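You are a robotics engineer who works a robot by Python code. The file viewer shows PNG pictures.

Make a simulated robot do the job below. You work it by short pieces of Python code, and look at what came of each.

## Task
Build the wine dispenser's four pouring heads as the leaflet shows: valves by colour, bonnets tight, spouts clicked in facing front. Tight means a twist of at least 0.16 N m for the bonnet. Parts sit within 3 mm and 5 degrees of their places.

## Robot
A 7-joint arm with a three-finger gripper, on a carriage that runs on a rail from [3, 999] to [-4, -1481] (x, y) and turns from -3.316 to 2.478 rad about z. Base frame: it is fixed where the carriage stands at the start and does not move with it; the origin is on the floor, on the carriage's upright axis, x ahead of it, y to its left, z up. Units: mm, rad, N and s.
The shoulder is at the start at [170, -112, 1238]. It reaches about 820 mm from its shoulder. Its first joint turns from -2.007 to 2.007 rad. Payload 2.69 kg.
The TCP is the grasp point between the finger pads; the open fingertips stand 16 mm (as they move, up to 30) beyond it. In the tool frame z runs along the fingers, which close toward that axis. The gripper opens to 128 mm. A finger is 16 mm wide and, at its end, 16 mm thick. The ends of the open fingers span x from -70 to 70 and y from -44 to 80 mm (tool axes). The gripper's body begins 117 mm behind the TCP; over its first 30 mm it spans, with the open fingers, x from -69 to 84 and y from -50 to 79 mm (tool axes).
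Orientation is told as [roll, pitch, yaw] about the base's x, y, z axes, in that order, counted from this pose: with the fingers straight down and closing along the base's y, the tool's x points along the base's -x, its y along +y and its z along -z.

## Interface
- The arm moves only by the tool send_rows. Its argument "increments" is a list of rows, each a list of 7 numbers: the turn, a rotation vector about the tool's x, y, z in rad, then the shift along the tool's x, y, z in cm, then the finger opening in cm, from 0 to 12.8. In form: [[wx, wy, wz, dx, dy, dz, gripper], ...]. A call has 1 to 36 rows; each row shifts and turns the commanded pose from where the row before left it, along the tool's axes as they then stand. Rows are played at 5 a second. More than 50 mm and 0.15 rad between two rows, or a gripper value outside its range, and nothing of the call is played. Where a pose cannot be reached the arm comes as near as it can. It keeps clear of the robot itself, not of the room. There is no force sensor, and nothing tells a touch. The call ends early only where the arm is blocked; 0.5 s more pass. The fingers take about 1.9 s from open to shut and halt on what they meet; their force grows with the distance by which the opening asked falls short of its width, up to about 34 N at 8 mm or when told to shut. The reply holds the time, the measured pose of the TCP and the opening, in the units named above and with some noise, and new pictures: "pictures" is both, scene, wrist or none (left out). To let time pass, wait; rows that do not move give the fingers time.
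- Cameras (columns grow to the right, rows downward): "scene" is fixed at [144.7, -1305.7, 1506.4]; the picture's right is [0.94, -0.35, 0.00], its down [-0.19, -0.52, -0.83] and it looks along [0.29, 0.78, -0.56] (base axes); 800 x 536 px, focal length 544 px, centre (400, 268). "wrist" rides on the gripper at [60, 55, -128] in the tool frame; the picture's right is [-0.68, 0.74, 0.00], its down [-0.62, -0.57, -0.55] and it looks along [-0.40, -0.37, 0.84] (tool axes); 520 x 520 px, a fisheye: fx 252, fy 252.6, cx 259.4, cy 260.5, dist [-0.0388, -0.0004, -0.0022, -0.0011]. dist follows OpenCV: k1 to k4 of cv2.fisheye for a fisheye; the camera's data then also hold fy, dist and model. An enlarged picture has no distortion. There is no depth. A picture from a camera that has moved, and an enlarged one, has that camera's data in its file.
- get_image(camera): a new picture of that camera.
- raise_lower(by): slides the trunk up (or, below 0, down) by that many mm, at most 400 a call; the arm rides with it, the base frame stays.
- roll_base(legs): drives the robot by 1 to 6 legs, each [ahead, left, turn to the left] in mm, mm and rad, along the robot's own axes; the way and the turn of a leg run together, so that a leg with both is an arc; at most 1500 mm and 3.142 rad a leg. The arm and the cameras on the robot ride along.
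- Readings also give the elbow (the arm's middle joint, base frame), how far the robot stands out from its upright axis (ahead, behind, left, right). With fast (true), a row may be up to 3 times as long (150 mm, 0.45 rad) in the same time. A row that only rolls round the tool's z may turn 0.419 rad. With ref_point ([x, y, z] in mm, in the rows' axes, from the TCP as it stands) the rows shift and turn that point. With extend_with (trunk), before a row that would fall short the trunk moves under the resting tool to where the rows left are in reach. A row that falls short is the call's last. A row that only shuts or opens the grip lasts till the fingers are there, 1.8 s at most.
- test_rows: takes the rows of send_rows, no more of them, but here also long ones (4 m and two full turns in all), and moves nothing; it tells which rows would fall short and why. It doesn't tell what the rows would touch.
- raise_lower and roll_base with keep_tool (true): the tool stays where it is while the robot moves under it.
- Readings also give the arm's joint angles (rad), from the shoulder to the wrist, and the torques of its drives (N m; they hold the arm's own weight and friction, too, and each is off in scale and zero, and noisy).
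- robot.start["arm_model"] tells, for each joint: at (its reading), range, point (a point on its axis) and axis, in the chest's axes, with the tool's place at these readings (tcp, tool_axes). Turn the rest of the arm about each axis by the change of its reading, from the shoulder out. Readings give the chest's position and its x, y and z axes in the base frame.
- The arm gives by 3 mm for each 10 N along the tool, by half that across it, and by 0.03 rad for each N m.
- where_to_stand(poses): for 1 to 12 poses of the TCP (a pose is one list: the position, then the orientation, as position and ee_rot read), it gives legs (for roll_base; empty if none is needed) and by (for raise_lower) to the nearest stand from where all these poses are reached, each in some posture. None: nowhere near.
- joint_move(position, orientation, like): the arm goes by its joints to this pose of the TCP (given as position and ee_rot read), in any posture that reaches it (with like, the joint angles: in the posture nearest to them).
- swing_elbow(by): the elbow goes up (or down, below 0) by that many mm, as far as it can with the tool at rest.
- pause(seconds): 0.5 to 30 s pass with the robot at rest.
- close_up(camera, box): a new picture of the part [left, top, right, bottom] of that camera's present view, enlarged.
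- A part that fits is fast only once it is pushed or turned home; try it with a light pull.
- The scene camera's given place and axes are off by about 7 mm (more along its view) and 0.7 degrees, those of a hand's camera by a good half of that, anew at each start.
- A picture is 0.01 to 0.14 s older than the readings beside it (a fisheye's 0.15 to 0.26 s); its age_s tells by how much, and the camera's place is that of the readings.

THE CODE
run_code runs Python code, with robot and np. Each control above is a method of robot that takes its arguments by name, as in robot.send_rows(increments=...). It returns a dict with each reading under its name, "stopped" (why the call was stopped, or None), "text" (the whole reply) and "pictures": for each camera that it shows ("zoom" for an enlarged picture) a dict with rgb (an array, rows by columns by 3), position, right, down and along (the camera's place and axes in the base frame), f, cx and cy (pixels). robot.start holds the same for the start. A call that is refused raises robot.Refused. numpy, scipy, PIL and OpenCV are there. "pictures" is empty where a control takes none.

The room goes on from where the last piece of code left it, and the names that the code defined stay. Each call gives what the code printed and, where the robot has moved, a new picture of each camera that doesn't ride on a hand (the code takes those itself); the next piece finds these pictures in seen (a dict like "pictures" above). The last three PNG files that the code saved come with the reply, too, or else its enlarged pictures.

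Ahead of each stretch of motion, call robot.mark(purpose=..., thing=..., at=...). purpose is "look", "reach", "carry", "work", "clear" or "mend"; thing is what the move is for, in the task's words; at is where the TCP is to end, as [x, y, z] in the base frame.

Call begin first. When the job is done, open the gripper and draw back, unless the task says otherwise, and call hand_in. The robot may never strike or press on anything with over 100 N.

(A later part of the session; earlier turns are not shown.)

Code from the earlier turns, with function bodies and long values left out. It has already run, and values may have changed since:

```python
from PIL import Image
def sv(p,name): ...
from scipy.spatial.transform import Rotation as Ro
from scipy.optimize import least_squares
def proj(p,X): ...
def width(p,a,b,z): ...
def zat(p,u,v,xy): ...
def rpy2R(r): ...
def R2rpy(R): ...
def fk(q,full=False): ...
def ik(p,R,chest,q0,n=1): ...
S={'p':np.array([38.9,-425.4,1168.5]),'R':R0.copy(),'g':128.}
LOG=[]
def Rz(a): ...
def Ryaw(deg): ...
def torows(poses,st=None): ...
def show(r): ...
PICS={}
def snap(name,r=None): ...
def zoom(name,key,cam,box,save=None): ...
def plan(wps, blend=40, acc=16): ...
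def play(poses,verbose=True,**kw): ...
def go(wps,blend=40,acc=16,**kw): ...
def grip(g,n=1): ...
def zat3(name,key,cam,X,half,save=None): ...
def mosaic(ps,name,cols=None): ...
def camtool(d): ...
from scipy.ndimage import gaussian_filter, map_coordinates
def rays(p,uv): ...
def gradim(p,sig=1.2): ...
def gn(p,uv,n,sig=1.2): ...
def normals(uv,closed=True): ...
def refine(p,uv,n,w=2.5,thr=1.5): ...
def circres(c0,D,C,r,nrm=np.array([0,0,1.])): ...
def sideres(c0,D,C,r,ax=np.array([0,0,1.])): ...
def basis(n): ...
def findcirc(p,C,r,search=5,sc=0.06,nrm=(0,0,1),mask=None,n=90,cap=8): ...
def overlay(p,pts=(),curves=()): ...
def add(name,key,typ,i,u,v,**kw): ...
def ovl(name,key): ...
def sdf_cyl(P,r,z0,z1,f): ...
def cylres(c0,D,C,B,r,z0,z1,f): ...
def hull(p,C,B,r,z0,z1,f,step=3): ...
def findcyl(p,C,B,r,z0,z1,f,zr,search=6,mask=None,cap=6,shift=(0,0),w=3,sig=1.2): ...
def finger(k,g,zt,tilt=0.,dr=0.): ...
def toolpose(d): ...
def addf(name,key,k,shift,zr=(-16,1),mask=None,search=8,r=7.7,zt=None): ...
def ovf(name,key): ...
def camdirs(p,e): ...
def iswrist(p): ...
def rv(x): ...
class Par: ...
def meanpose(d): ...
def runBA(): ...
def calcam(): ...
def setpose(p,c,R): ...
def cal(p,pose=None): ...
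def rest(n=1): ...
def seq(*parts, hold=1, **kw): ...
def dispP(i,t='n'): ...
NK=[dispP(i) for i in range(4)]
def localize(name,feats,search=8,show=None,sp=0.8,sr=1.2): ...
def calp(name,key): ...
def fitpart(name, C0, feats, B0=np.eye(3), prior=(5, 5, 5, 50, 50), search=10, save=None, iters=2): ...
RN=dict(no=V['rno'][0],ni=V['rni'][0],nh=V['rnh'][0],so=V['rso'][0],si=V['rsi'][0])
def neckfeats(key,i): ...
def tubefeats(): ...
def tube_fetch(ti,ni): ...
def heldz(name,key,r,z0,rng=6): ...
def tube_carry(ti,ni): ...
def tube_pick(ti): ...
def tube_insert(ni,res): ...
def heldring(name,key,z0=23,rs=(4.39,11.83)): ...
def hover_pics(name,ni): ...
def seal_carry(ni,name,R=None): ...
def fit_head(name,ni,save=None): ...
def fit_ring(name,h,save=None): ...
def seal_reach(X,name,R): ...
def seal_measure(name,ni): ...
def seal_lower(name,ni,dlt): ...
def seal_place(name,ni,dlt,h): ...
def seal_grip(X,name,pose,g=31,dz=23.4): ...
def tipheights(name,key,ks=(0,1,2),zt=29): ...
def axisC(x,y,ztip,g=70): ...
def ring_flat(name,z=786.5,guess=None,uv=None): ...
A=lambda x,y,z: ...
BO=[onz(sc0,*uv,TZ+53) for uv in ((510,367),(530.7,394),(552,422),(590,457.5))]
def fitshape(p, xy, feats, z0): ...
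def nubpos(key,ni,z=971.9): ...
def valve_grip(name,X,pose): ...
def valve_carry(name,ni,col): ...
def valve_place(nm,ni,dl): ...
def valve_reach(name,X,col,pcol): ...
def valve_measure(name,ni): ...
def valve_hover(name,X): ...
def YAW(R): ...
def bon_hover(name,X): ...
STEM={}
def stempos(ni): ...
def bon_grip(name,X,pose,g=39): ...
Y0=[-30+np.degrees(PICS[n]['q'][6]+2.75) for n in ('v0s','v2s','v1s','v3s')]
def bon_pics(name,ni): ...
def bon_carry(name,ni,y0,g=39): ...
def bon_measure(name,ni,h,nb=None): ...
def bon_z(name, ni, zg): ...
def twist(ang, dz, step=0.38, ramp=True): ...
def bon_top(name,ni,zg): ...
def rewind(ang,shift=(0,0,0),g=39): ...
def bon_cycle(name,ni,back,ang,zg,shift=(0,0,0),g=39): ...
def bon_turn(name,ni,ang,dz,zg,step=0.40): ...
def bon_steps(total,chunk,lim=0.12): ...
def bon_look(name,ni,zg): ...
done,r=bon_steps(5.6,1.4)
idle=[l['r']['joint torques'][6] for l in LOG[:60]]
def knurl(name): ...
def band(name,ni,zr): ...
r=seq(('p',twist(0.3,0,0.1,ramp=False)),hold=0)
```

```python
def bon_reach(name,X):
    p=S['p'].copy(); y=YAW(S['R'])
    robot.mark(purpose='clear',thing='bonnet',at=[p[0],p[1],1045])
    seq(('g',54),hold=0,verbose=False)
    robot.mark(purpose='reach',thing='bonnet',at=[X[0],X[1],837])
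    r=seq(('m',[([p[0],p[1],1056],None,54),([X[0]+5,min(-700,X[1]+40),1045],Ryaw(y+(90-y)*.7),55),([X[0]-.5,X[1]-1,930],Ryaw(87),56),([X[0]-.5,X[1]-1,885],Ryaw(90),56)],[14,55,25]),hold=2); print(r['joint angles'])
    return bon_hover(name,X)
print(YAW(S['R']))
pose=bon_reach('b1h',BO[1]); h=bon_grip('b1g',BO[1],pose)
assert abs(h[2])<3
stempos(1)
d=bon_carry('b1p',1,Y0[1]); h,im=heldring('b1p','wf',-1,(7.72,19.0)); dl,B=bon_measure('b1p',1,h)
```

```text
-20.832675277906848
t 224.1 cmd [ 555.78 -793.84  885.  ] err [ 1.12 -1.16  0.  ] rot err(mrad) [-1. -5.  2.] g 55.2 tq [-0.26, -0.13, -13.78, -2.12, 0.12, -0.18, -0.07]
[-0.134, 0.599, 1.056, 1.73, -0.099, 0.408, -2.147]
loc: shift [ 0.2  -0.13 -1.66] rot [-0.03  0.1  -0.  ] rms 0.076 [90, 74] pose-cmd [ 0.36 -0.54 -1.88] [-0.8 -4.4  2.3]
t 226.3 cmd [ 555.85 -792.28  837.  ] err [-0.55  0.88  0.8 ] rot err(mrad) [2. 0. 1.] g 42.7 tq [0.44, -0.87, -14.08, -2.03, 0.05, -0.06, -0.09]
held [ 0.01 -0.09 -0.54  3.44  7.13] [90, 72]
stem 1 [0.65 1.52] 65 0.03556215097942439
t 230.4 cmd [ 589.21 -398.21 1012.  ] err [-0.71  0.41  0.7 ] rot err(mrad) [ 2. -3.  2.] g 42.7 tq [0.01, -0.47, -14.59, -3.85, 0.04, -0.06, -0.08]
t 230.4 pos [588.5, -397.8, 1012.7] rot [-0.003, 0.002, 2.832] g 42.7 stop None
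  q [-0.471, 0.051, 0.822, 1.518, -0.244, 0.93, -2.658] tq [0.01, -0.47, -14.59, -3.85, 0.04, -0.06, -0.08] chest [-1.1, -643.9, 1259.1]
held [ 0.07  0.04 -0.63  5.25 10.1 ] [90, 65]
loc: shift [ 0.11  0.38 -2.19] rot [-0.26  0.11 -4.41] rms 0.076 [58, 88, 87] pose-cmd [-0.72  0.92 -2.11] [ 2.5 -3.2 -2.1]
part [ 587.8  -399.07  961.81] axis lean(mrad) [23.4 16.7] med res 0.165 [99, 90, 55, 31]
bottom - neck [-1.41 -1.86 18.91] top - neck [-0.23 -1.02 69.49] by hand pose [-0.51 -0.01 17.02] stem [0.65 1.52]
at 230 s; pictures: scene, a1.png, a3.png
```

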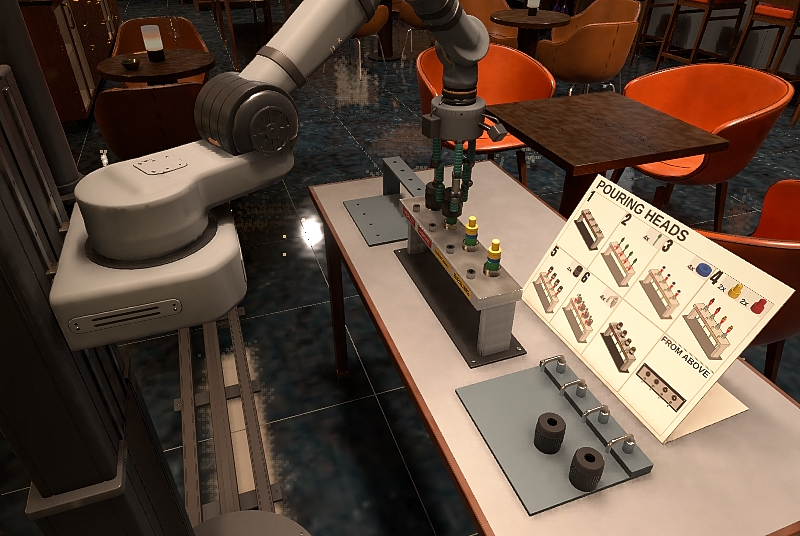

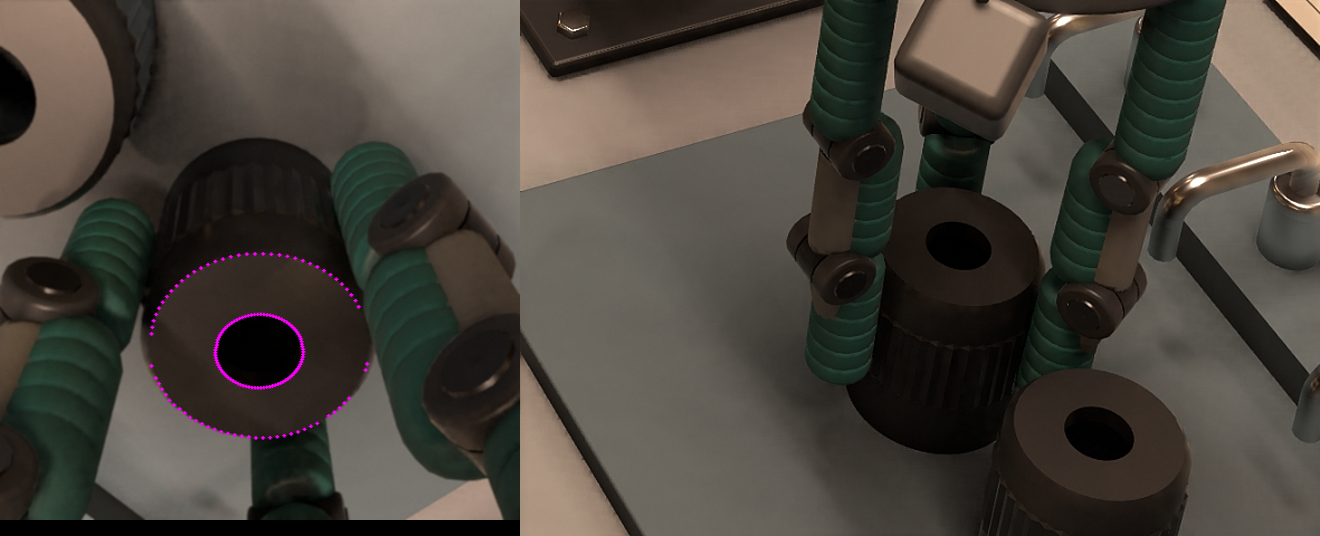

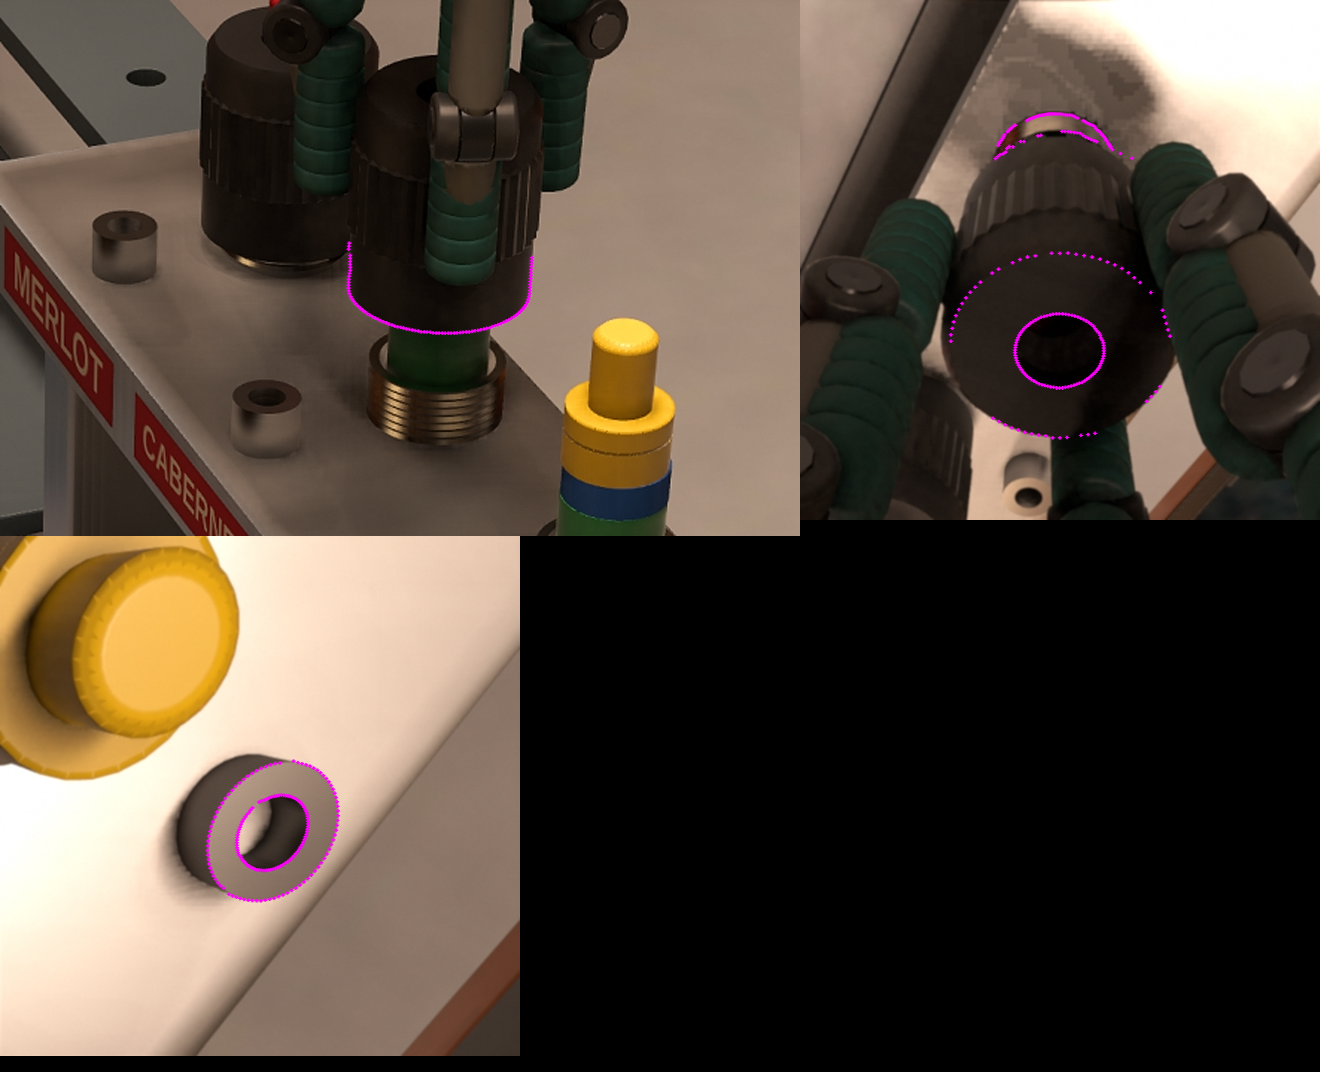

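```python
def bon_measure(name,ni,h):
    d=PICS[name]; P0,R0_=meanpose(d); cp,cR,sp,sR=calcam(); ob=[]
    socks=[j for j in (ni+1,ni-1) if 0<=j<4]
    for j in socks:
        key='ws%d'%j; zat3(name,key,'wrist',dispP(j,'s'),30 if j>ni else 18)
        for r_ in (RN['si'],RN['so']):
            e,C=findcirc(cal(d[key],(P0,R0_)),dispP(j,'s'),r_,search=10,sc=0.02)
            if len(e)>=70: ob.append((key,dispP(j,'s'),r_,e,camdirs(d[key],e)))
    hb=np.array([h[0],h[1],h[2]+50.6])*[0.7,0.7,1]; ps=cal(d['sc'])
    e,_=findcyl(ps,P0+R0_@hb,np.eye(3),21.03,0,50,.3,(-1,11),search=8); D=rays(ps,e)
    def fn(x):
        p=P0+x[:3]; R=rv(x[3:6]/1000)@R0_
        o=[circres(p+R@cp,Dd@(R@cR).T,C,r_)/0.4 for _,C,r_,_,Dd in ob]
        o.append(cylres(sp,D,p+R@(hb+x[6:9]),R@np.diag([1,-1,-1.]),21.03,0,50,.3)/0.4)
        return np.r_[np.concatenate(o),x[:3]/0.7,x[3:6]/1.2,x[6:9]/[.3,.3,.5]]
    s=least_squares(fn,np.zeros(9),loss='soft_l1'); P_,R_=P0+s.x[:3],rv(s.x[3:6]/1000)@R0_; d['pose']=(P_,R_)
    C=P_+R_@(hb+s.x[6:9]); print('fit',s.x,'n',[len(o[3]) for o in ob],len(e),'rms',round(.4*np.sqrt((s.fun[:-9]**2).mean()),3),'pose-cmd',P_-d['cmd'][0])
    print('bottom - neck',C-NK[ni],'stem',STEM[ni]-NK[ni][:2])
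    mosaic([overlay(d['sc'],[e])]+[overlay(d['ws%d'%j],[o[3] for o in ob if o[0]=='ws%d'%j]) for j in socks],'a3.png'); return C-NK[ni]
dl=bon_measure('b1p',1,h)
```

```text
fit [ 0.24  0.68 -0.75  0.53 -0.23  0.33 -0.13 -0.03  0.16] n [88, 87, 90, 71] 102 rms 0.072 pose-cmd [-0.6   1.22 -0.67]
bottom - neck [-0.5   0.41 18.3 ] stem [0.65 1.52]
at 230 s; pictures: a3.png
```

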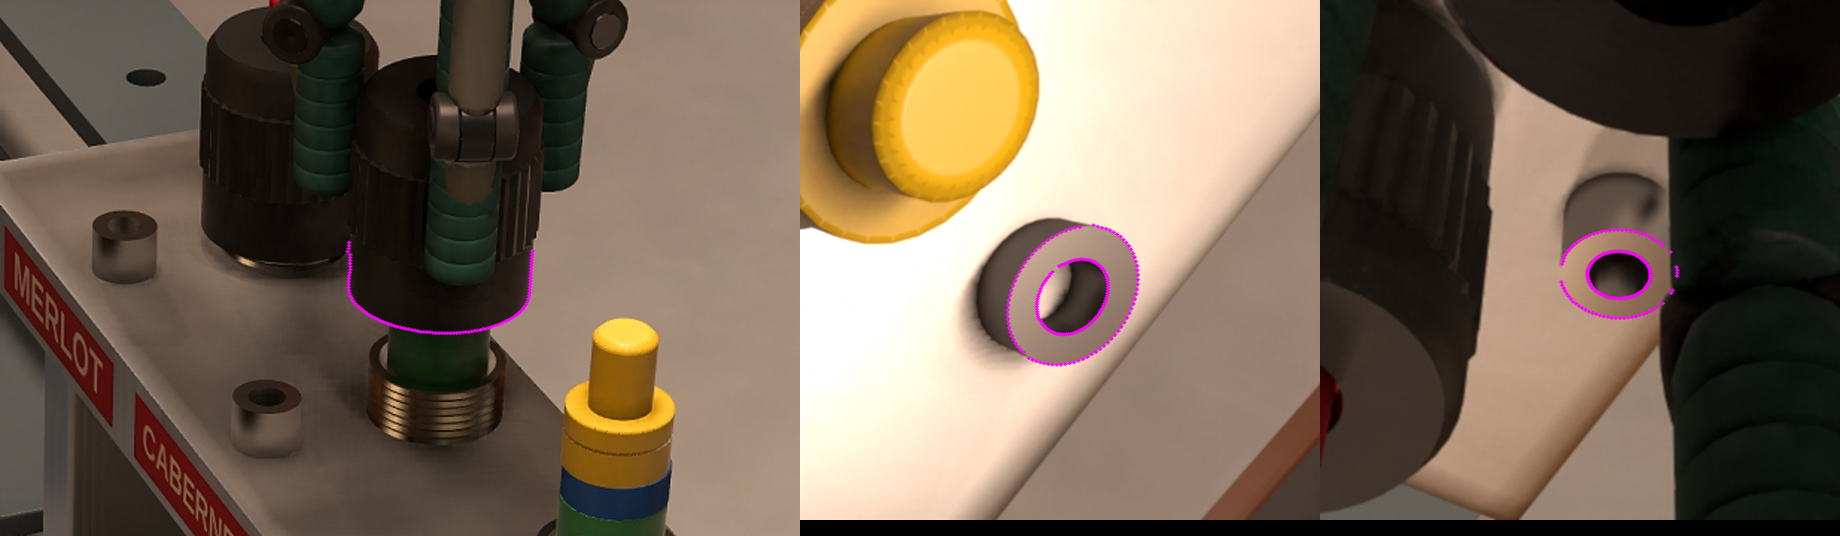

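```python
def bon_lower(name,ni,dl):
    c=S['p'][:2]-dl[:2]; a=c+(STEM[ni]-NK[ni][:2])*0.7; z=S['p'][2]-dl[2]
    seq(('m',[([*a,z+10],None,39,7),([*a,z+4],None,39,4),([*c,z+1.5],None,39,2.5),([*c,z-3.8],None,39,2.5)],1),hold=1)
    return bon_look(name,ni,939.9)
zz=bon_lower('b1r',1,dl)
```

```text
t 232.1 cmd [ 589.71 -398.62  989.9 ] err [ 0.29 -0.18  4.7 ] rot err(mrad) [ 6. -4.  2.] g 42.7 tq [0.56, -0.65, -12.06, -2.84, 0.05, -0.15, -0.12]
  rim z 942.33 side 0.63 57 96
at 232 s; pictures: scene, a1.png
```

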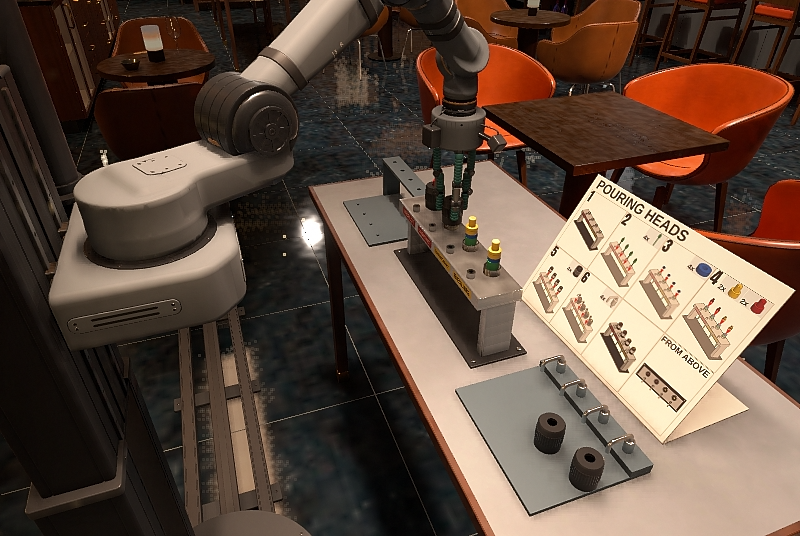

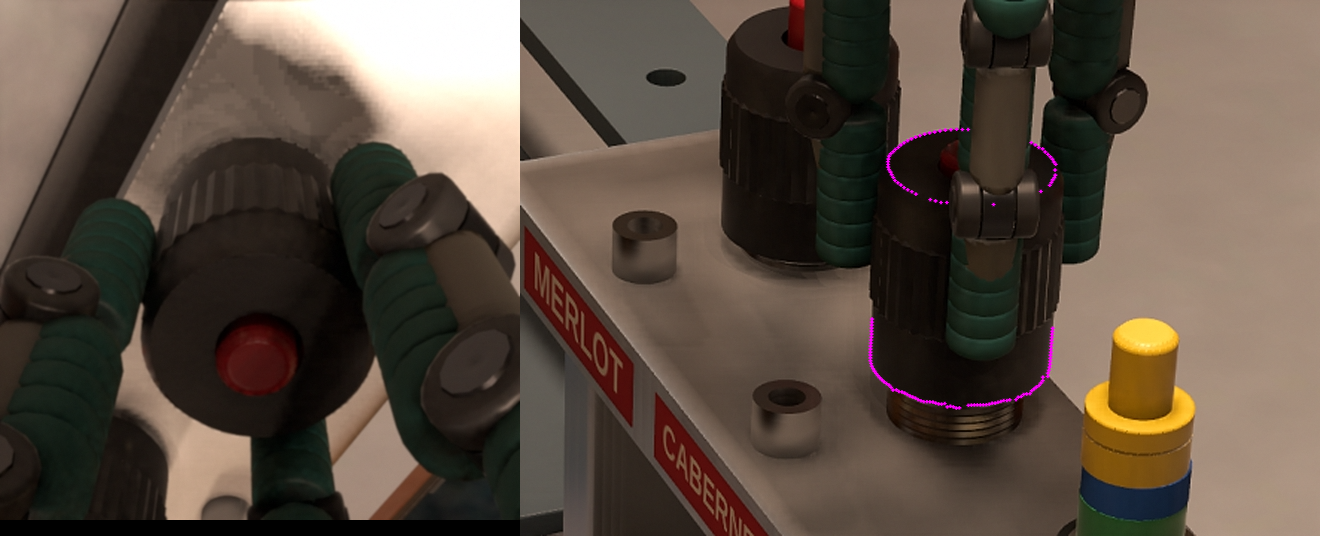

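```python
def bon_fix(name,ni,zz,side):
    N=NK[ni]; sp=calcam()[2]; fw=(N-sp)[:2]; hd=np.linalg.norm(fw); fw/=hd; rt=np.array([fw[1],-fw[0]]); k=hd/(sp[2]-N[2]-20)
    o=rt*side+fw*(zz-N[2])*k; print('offset',o)
    p=S['p'].copy(); c=p[:2]-o
    seq(('m',[([*p[:2],p[2]+3.6],None,39,3),([*c,p[2]+4.2],None,39,1.5),([*c,p[2]],None,39,2)],0.3),hold=1)
    return bon_look(name,ni,939.9)
robot.mark(purpose='mend',thing='bonnet',at=(S['p']+[0,1,0]).tolist())
zz=bon_fix('b1r2',1,942.33,0.63)
```

```text
offset [ 0.09 -1.24]
t 233.4 cmd [ 589.62 -397.38  989.9 ] err [-0.82  0.38  1.1 ] rot err(mrad) [ 2. -2.  3.] g 42.7 tq [-0.55, -1.08, -14.4, -4.49, 0.3, -0.58, -0.05]
  rim z 939.89 side 0.14 61 94
at 233 s; pictures: scene, a1.png
```

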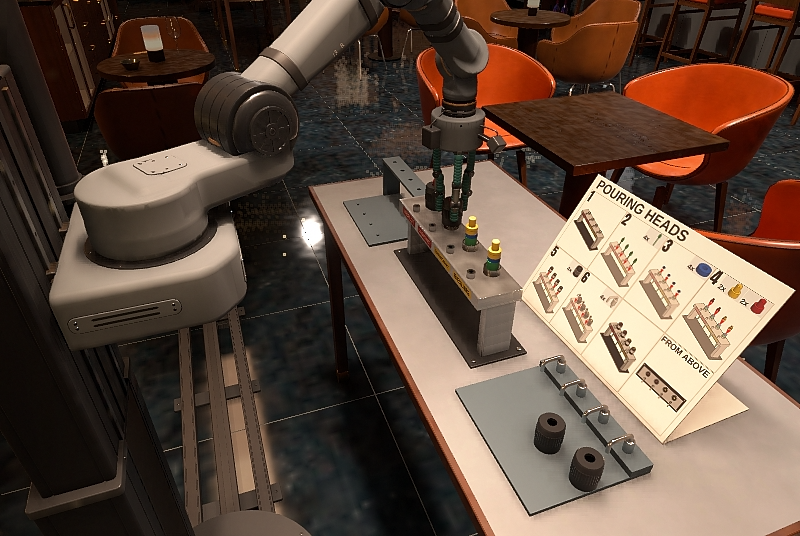

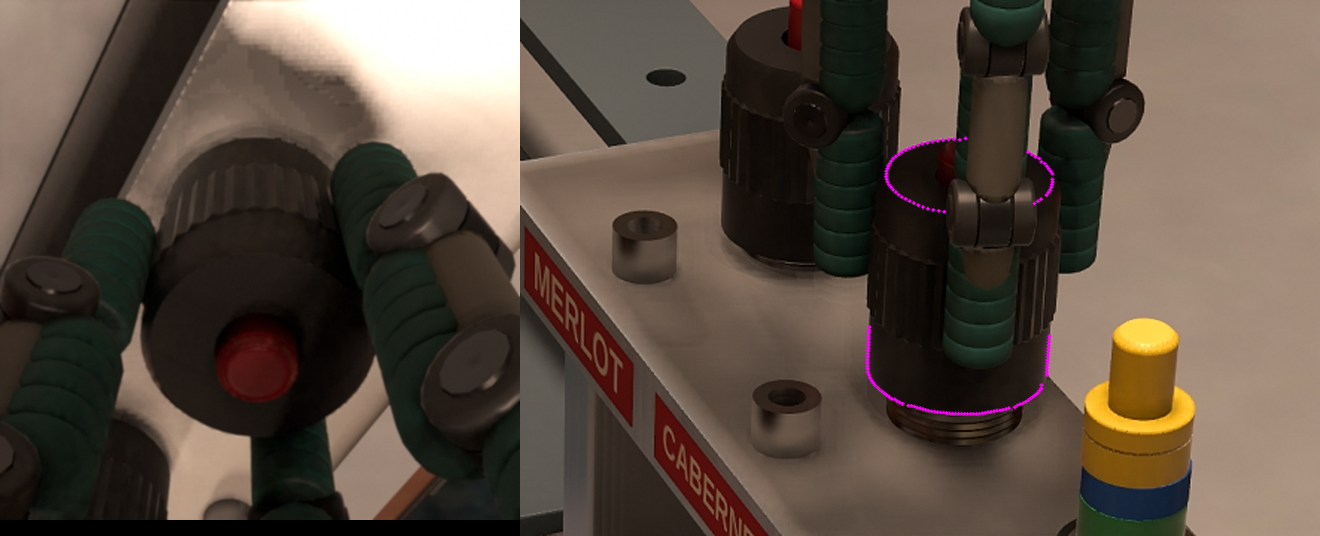

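```python
def bon_screw(nm,ni):
    robot.mark(purpose='work',thing='bonnet',at=(S['p']-[0,0,6]).tolist())
    zz=bon_turn(nm+'t1',ni,5.5,-2.0,938.2); assert 937.5<zz<938.9
    zz=bon_cycle(nm+'t2',ni,5.5,5.5,zz-1.75); assert 935.7<zz<937.2
    zz=bon_cycle(nm+'t3',ni,5.5,5.5,zz-1.75); assert 934<zz<935.5
    left=(zz-933.8)*np.pi; print('left',left)
    seq(*rewind(5.5,g=36.5),hold=0)
    a=max(left-0.35,0.4); r=seq(('p',twist(a,-a/np.pi)),hold=0); 
    n=0
    while r['joint torques'][6]<0.27 and n<6:
        r=seq(('p',twist(0.3,-0.05,0.15,ramp=False)),hold=0); n+=1
    print('final twist',r['joint torques'][6]+0.084)
    return bon_look(nm+'t4',ni,933.8),r['joint torques'][6]+0.084
res=bon_screw('b1',1)
```

```text
t 237.0 cmd [ 589.62 -397.38  987.9 ] err [-0.52 -0.02  1.8 ] rot err(mrad) [-7. -2. -0.] g 42.7 tq [-0.96, -1.0, -15.41, -4.24, 0.42, -0.45, -0.04]
  q [-1.15, 0.93, 1.049, 1.129, -0.312, 1.129, 2.59] tq7 -0.04
  rim z 938.10 side 0.15 67 92
t 241.4 cmd [ 589.62 -397.38  987.9 ] err [-0.52  0.78  0.5 ] rot err(mrad) [-5. -5.  7.] g 41.6 tq [0.06, -0.39, -14.49, -4.06, 0.01, -0.29, -0.06]
  j7 -2.641 g 41.6
t 244.8 cmd [ 589.62 -397.38  986.15] err [-2.02  0.38  0.95] rot err(mrad) [ 1. -6.  2.] g 41.6 tq [-0.65, -0.77, -16.45, -4.19, 0.37, 0.15, -0.04]
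  q [-1.171, 0.958, 1.058, 1.127, -0.302, 1.112, 2.581] tq7 -0.04
  rim z 936.34 side 0.14 61 90
t 249.3 cmd [ 589.62 -397.38  986.15] err [-1.92  0.48  0.85] rot err(mrad) [-1. -5.  4.] g 42.8 tq [0.08, -0.61, -14.67, -4.04, 0.07, -0.13, -0.04]
  j7 -2.646 g 42.8
t 253.2 cmd [ 589.62 -397.38  984.4 ] err [-1.12  0.68  1.2 ] rot err(mrad) [-1. -0.  1.] g 42.8 tq [0.09, -0.5, -18.9, -5.55, 0.07, -0.22, -0.16]
  q [-1.129, 0.908, 1.04, 1.159, -0.302, 1.105, 2.592] tq7 -0.16
  rim z 934.61 side 0.17 73 90
left 2.5323039562345637
t 258.2 cmd [ 589.62 -397.38  984.4 ] err [-1.12  0.38  2.2 ] rot err(mrad) [-4. -5.  4.] g 41.2 tq [-0.61, -1.21, -14.85, -4.26, 0.44, -0.35, -0.13]
t 260.0 cmd [ 589.62 -397.38  983.7 ] err [0.58 0.08 2.7 ] rot err(mrad) [-4. -1.  8.] g 41.2 tq [-0.89, -0.5, -16.09, -4.94, 0.67, -0.63, 0.19]
t 260.7 cmd [ 589.62 -397.38  983.65] err [ 0.48 -0.12  2.75] rot err(mrad) [ 2. -0. 16.] g 41.4 tq [-0.76, -0.8, -15.48, -5.11, 0.93, -0.22, 0.44]
final twist 0.524
  rim z 933.84 side 0.11 56 93
at 261 s; pictures: scene, a1.png
```

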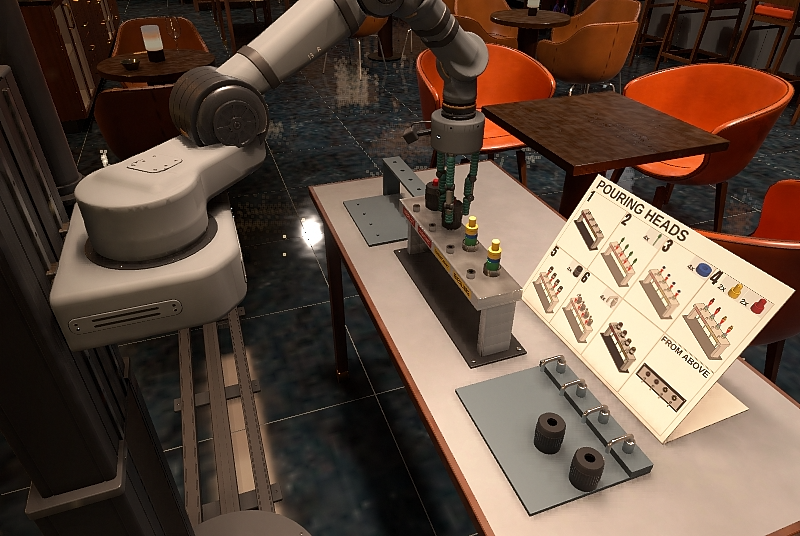

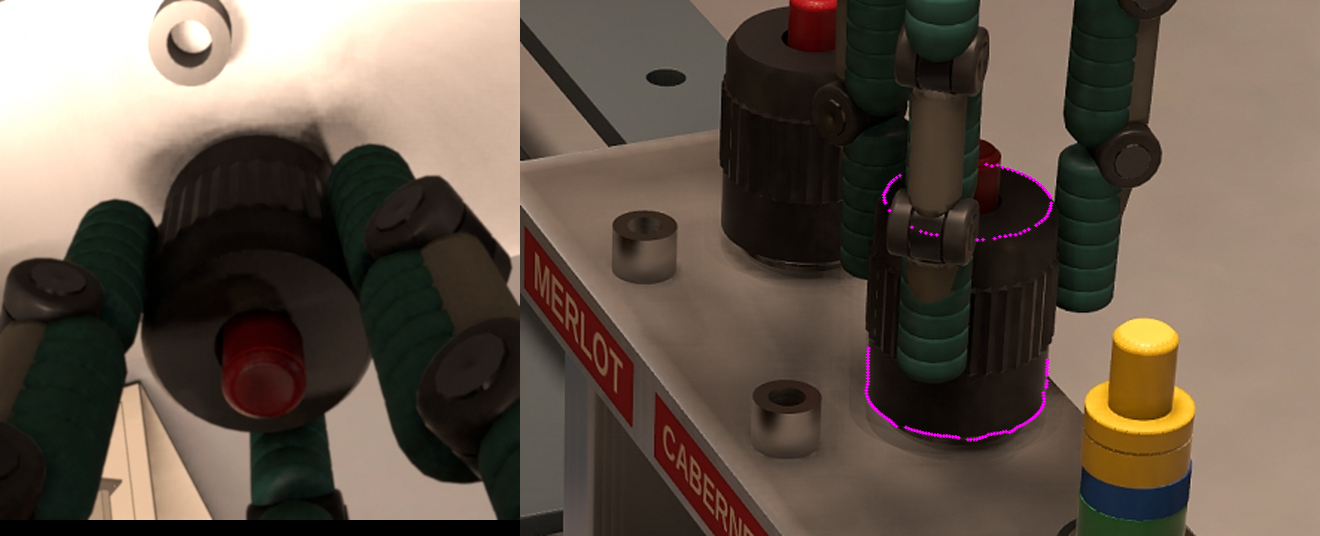

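```python
pose=bon_reach('b2h',BO[2]); h=bon_grip('b2g',BO[2],pose)
assert abs(h[2])<3
d=bon_carry('b2p',2,Y0[2]); h,im=heldring('b2p','wf',-1,(7.72,19.0)); dl=bon_measure('b2p',2,h)
```

```text
t 266.4 cmd [ 555.57 -854.05  885.  ] err [ 1.83 -0.65  1.8 ] rot err(mrad) [ 1. -7. -2.] g 55.7 tq [-0.48, -0.44, -14.76, -2.35, 0.14, -0.19, -0.04]
[-0.07, 0.646, 1.091, 1.592, -0.126, 0.525, -2.288]
loc: shift [-0.21  0.1  -0.03] rot [-0.02  0.09  0.  ] rms 0.082 [90, 74] pose-cmd [ 1.5  -0.81  1.63] [ 0.6 -6.4 -1. ]
t 268.7 cmd [ 554.47 -852.24  837.  ] err [0.93 0.74 3.  ] rot err(mrad) [-1. -6.  2.] g 42.8 tq [0.0, -0.66, -14.54, -2.27, 0.09, -0.05, -0.09]
held [ 0.26 -0.08  1.14  3.49 11.81] [90, 75]
t 272.8 cmd [ 589.03 -488.37 1012.  ] err [-0.73  0.47  3.5 ] rot err(mrad) [-2. -2.  4.] g 42.8 tq [-0.02, -0.47, -13.68, -3.67, 0.0, -0.07, -0.1]
t 272.8 pos [588.3, -487.9, 1015.5] rot [0.001, 0.003, 2.679] g 42.8 stop None
  q [-0.45, 0.227, 0.738, 1.695, -0.216, 0.82, -2.667] tq [-0.02, -0.47, -13.68, -3.67, 0.0, -0.07, -0.1] chest [-1.4, -643.7, 1260.4]
held [ 0.1  -0.05  1.09  7.03  9.77] [82, 64]
fit [ 0.43 -0.09 -1.13  0.17 -0.14 -0.08  0.13 -0.03  0.07] n [88, 88] 107 rms 0.071 pose-cmd [-0.61  1.08  1.67]
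bottom - neck [-0.27  0.01 19.01] stem [0.2  0.71]
at 273 s; pictures: scene, a1.png, a3.png
```

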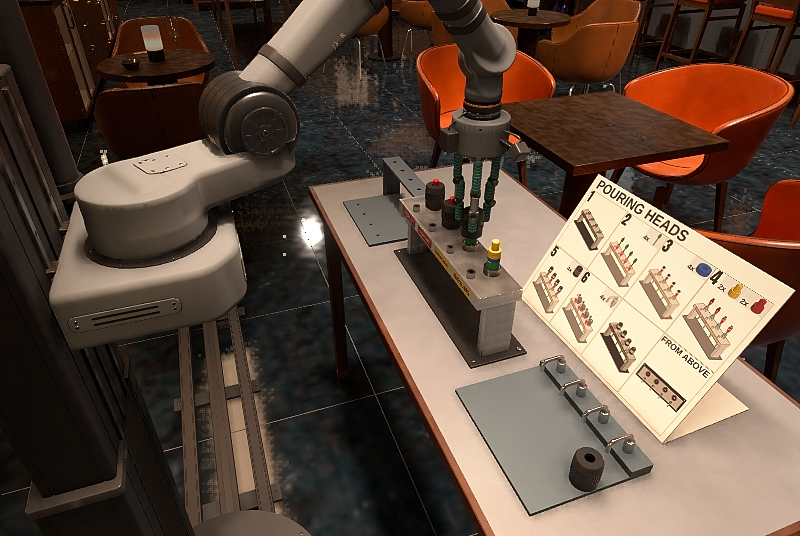

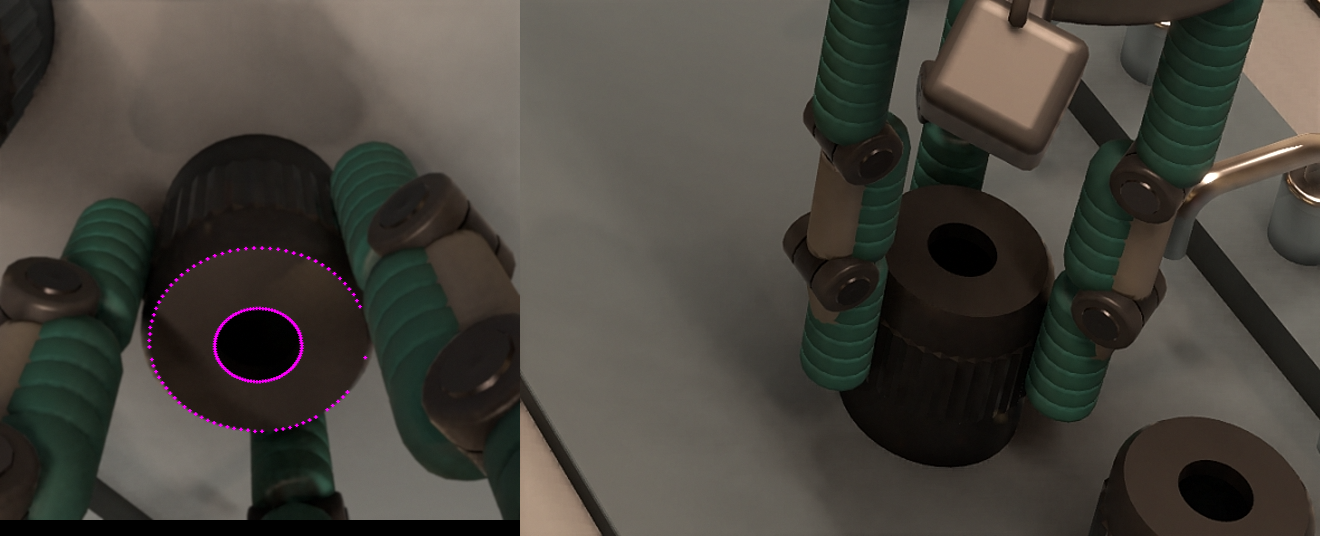

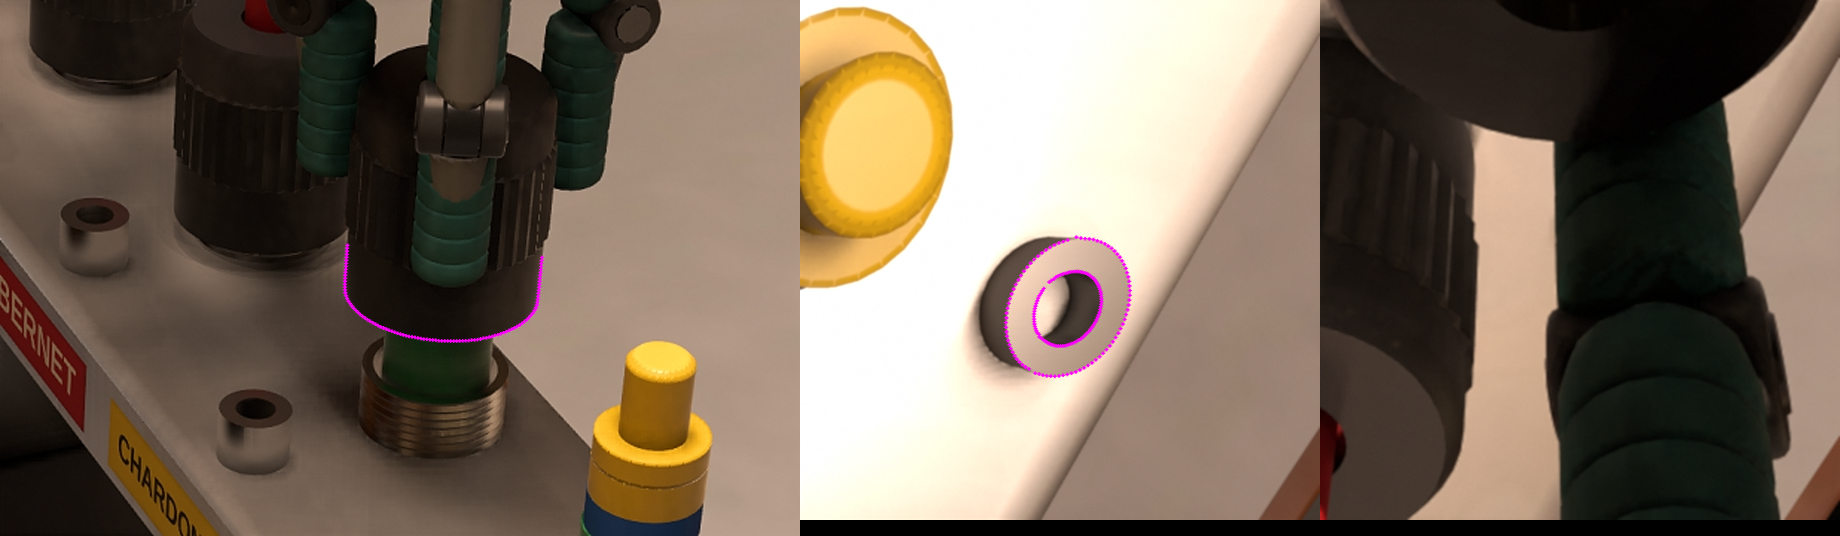

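```python
def bon_lower(nm,ni,dl,h):
    c=S['p'][:2]-dl[:2]; a=c+(STEM[ni]-NK[ni][:2])*0.6+[0,0.3]; z=S['p'][2]-dl[2]
    seq(('m',[([*a,z+10],None,39,7),([*a,z+2.8],None,39,4)],1),hold=2)
    bon_pics(nm+'q',ni); dl=bon_measure(nm+'q',ni,h); assert 1.2<dl[2]<4.5 and np.linalg.norm(dl[:2])<2.5
    c=S['p'][:2]-dl[:2]; z=S['p'][2]-dl[2]
    seq(('m',[([*c,z+1.2],None,39,2),([*c,z-4.0],None,39,2.5)],.3),hold=1)
    return bon_look(nm+'r',ni,939.9)
zz=bon_lower('b2',2,dl,h); assert abs(zz-939.9)<0.5
res=bon_screw('b2',2)
```

```text
t 274.2 cmd [ 589.42 -487.66  995.79] err [-0.32  0.96  3.51] rot err(mrad) [-1. -0.  4.] g 42.8 tq [0.15, -0.56, -13.63, -3.77, 0.07, -0.16, -0.06]
fit [ 0.29  0.78 -0.89  0.2  -0.21  0.07 -0.04 -0.06 -0.01] n [89, 87] 107 rms 0.083 pose-cmd [-0.33  0.91  1.63]
bottom - neck [0.22 0.6  2.84] stem [0.2  0.71]
t 275.3 cmd [ 589.21 -488.26  988.95] err [-0.01  0.26  4.05] rot err(mrad) [ 0. -1.  4.] g 42.8 tq [0.18, -0.56, -12.27, -2.77, -0.05, -0.35, -0.03]
  rim z 939.80 side -0.03 50 99
t 278.7 cmd [ 589.21 -488.26  986.95] err [-1.11 -0.54  3.75] rot err(mrad) [-1. -3.  4.] g 42.8 tq [0.73, -0.44, -14.36, -3.83, -0.09, 0.0, -0.05]
  q [-1.112, 1.075, 0.981, 1.279, -0.279, 1.026, 2.585] tq7 -0.05
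  rim z 938.07 side -0.01 60 99
t 283.2 cmd [ 589.21 -488.26  986.95] err [-0.71  0.56  3.65] rot err(mrad) [ 1. -4.  3.] g 41.2 tq [0.98, -0.03, -13.55, -3.96, -0.12, -0.28, -0.08]
  j7 -2.66 g 41.2
t 286.6 cmd [ 589.21 -488.26  985.2 ] err [0.19 2.26 3.  ] rot err(mrad) [-2. -1.  1.] g 41.2 tq [0.14, 0.07, -15.38, -4.46, 0.01, -0.18, -0.03]
  q [-1.103, 1.066, 0.976, 1.286, -0.278, 1.026, 2.585] tq7 -0.03
  rim z 936.32 side -0.00 60 98
t 291.2 cmd [ 589.21 -488.26  985.2 ] err [-0.41  1.26  2.5 ] rot err(mrad) [ 1. -6.  8.] g 42.7 tq [0.67, -0.2, -13.35, -3.31, -0.03, -0.07, -0.08]
  j7 -2.662 g 42.7
t 294.6 cmd [ 589.21 -488.26  983.45] err [-0.61 -0.84  1.95] rot err(mrad) [-2. -2. -1.] g 42.7 tq [1.2, 1.15, -16.21, -4.5, -0.47, -0.07, -0.04]
  q [-1.1, 1.065, 0.986, 1.295, -0.267, 1.004, 2.594] tq7 -0.04
  rim z 934.53 side -0.01 60 98
left 2.2860854310079044
t 299.7 cmd [ 589.21 -488.26  983.45] err [-0.81 -1.04  2.35] rot err(mrad) [-0. -7.  4.] g 41.5 tq [0.24, -0.24, -13.58, -3.35, -0.01, -0.07, -0.1]
t 301.5 cmd [ 589.21 -488.26  982.84] err [-0.61 -0.64  2.36] rot err(mrad) [-1. -4.  6.] g 41.5 tq [0.45, 0.08, -13.44, -3.1, 0.21, -0.16, -0.01]
t 302.2 cmd [ 589.21 -488.26  982.79] err [-0.51 -0.74  2.31] rot err(mrad) [-4. -1. 13.] g 41.6 tq [0.16, -0.12, -14.02, -3.9, 0.25, 0.02, 0.22]
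t 302.9 cmd [ 589.21 -488.26  982.74] err [-0.71 -0.64  2.26] rot err(mrad) [-7. -6. 20.] g 42.2 tq [0.88, -0.39, -13.91, -3.69, 0.58, 0.35, 0.51]
final twist 0.594
  rim z 933.80 side -0.07 41 99
at 303 s; pictures: scene, a3.png, a1.png
```

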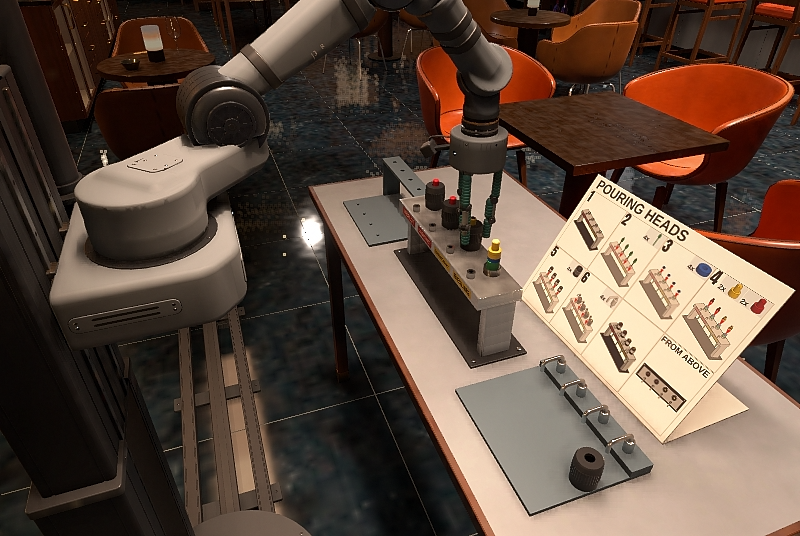

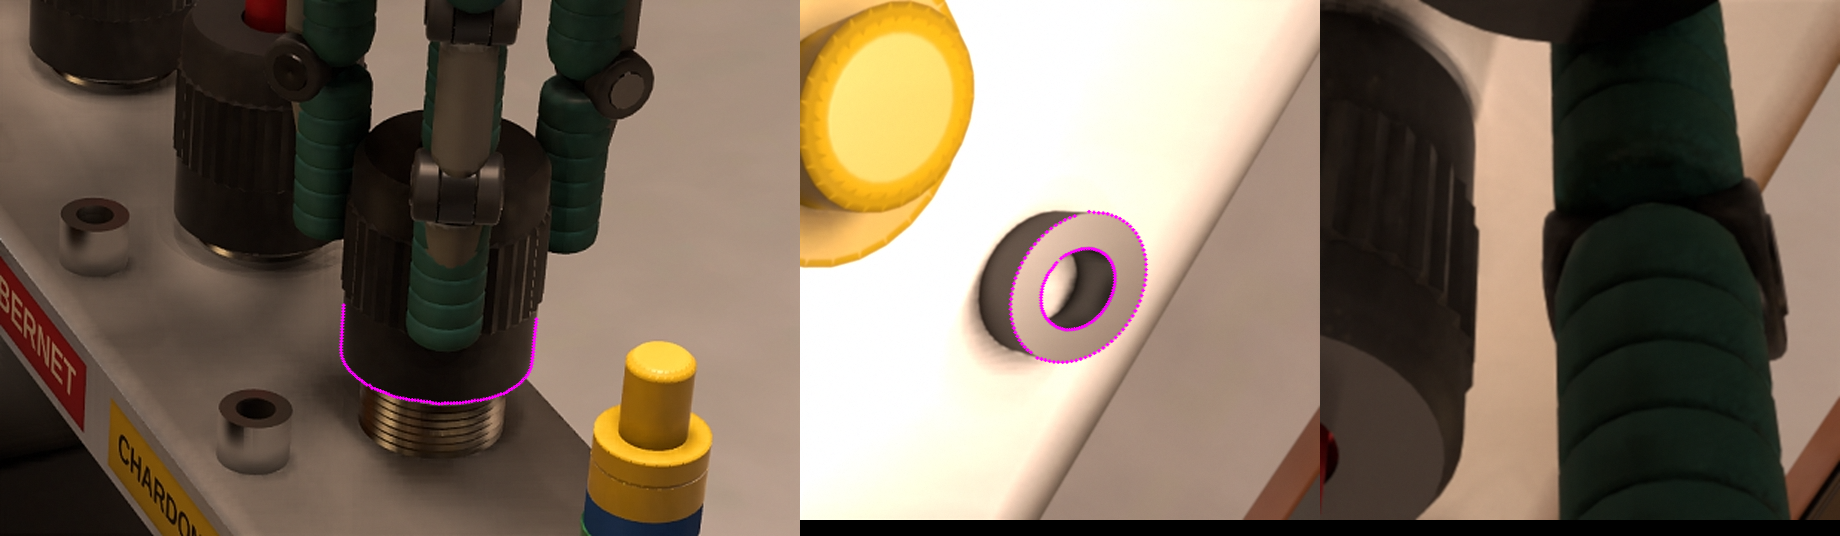

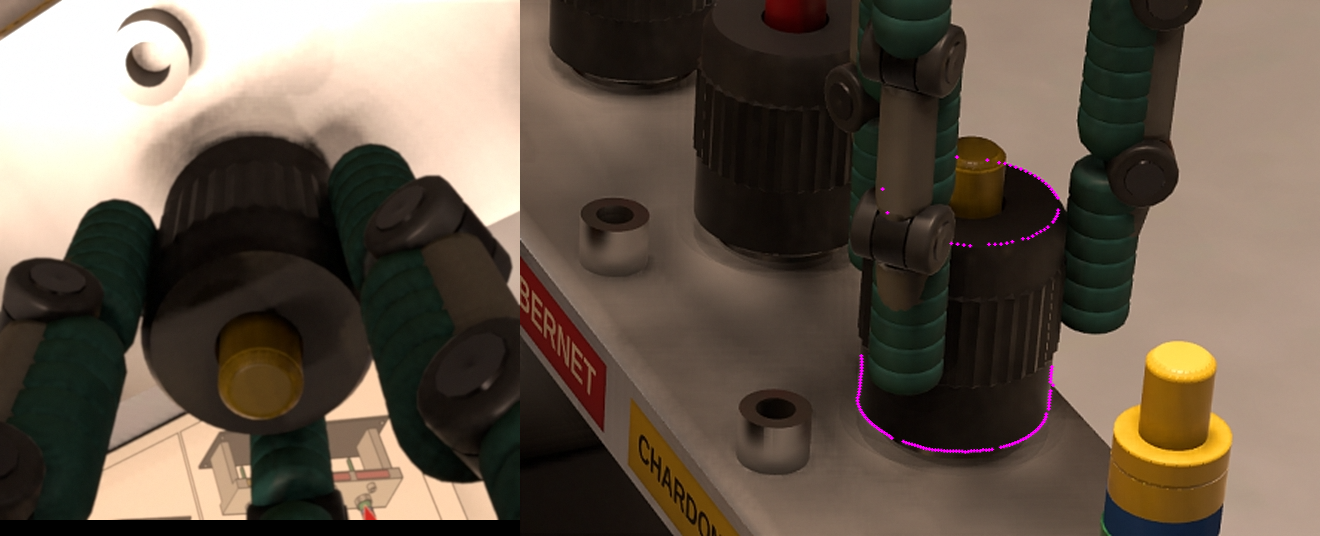

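```python
pose=bon_reach('b3h',BO[3]); sv(PICS['b3h']['wrist'],'a2.png')
SP=[np.array([660,y,800.]) for y in (-736,-796,-856,-916)]
for i in range(4): zat3('sc','sp%d'%i,'scene',SP[i]+[-15,0,18],22)
for i in (2,3): zat3('b3h','sp%d'%i,'wrist',SP[i]+[-15,0,18],35)
h=bon_grip('b3g',BO[3],pose); assert abs(h[2])<4
d=bon_carry('b3p',3,75.); h,im=heldring('b3p','wf',1,(7.72,19.0))
def bon_measure(name,ni,h):
    d=PICS[name]; P0,R0_=meanpose(d); cp,cR,sp,sR=calcam(); ob=[]
    socks=[3]
    for j in socks:
        key='ws%d'%j; zat3(name,key,'wrist',dispP(j,'s'),30)
        for r_ in (RN['si'],RN['so']):
            e,C=findcirc(cal(d[key],(P0,R0_)),dispP(j,'s'),r_,search=14,sc=0.02)
            if len(e)>=60: ob.append((key,dispP(j,'s'),r_,e,camdirs(d[key],e)))
    hb=np.array([h[0],h[1],h[2]+50.6])*[0.7,0.7,1]; ps=cal(d['sc'])
    e,_=findcyl(ps,P0+R0_@hb,np.eye(3),21.03,0,50,.3,(-1,11),search=8); D=rays(ps,e)
    def fn(x):
        p=P0+x[:3]; R=rv(x[3:6]/1000)@R0_
        o=[circres(p+R@cp,Dd@(R@cR).T,C,r_)/0.4 for _,C,r_,_,Dd in ob]
        o.append(cylres(sp,D,p+R@(hb+x[6:9]),R@np.diag([1,-1,-1.]),21.03,0,50,.3)/0.4)
        return np.r_[np.concatenate(o),x[:3]/0.7,x[3:6]/1.2,x[6:9]/[.3,.3,.5]]
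    s=least_squares(fn,np.zeros(9),loss='soft_l1'); P_,R_=P0+s.x[:3],rv(s.x[3:6]/1000)@R0_; d['pose']=(P_,R_)
    C=P_+R_@(hb+s.x[6:9]); print('fit',s.x,'n',[len(o[3]) for o in ob],len(e),'rms',round(.4*np.sqrt((s.fun[:-9]**2).mean()),3),'pose-cmd',P_-d['cmd'][0])
    print('bottom - neck',C-NK[ni],'stem',STEM[ni]-NK[ni][:2])
    mosaic([overlay(d['sc'],[e])]+[overlay(d['ws%d'%j],[o[3] for o in ob if o[0]=='ws%d'%j]) for j in socks],'a3.png'); return C-NK[ni]
dl=bon_measure('b3p',3,h)
```

```text
t 307.5 cmd [ 570.15 -927.98  885.  ] err [ 1.05 -1.22  3.8 ] rot err(mrad) [ 1. -4. -1.] g 55.1 tq [-0.33, -0.06, -15.72, -3.14, 0.15, -0.19, -0.04]
[0.108, 0.536, 1.18, 1.328, -0.185, 0.733, -2.409]
loc: shift [-0.6  -0.25 -0.49] rot [-0.06  0.18  0.  ] rms 0.089 [90, 75] pose-cmd [ 0.27 -1.11  3.44] [ 0.6 -2.8 -0.5]
t 309.8 cmd [ 570.34 -925.88  837.  ] err [ 1.36 -0.72  3.8 ] rot err(mrad) [ 3. -2. -1.] g 42.1 tq [-0.11, -0.52, -15.97, -3.2, 0.08, -0.1, -0.06]
held [0.08 0.08 2.07 7.07 4.77] [90, 79]
t 313.5 cmd [ 588.86 -578.54 1012.  ] err [-0.86  0.74  3.8 ] rot err(mrad) [-3. -6.  2.] g 42.1 tq [0.41, -0.3, -13.64, -3.48, 0.16, -0.18, -0.13]
t 313.5 pos [588.0, -577.8, 1015.8] rot [-0.006, 0.001, 1.311] g 42.1 stop None
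  q [-0.546, 0.583, 0.728, 1.712, -0.216, 0.81, -1.555] tq [0.41, -0.3, -13.64, -3.48, 0.16, -0.18, -0.13] chest [-2.4, -644.9, 1260.5]
held [-0.01 -0.03  2.26  1.68  9.62] [82, 72]
fit [ 1.55  0.75 -1.74  0.07 -0.19 -0.01 -0.06  0.09  0.01] n [90, 84] 113 rms 0.067 pose-cmd [0.08 1.18 2.32]
bottom - neck [ 0.27  0.04 18.55] stem [1.49 0.17]
at 314 s; pictures: scene, a2.png, a1.png, a3.png
```

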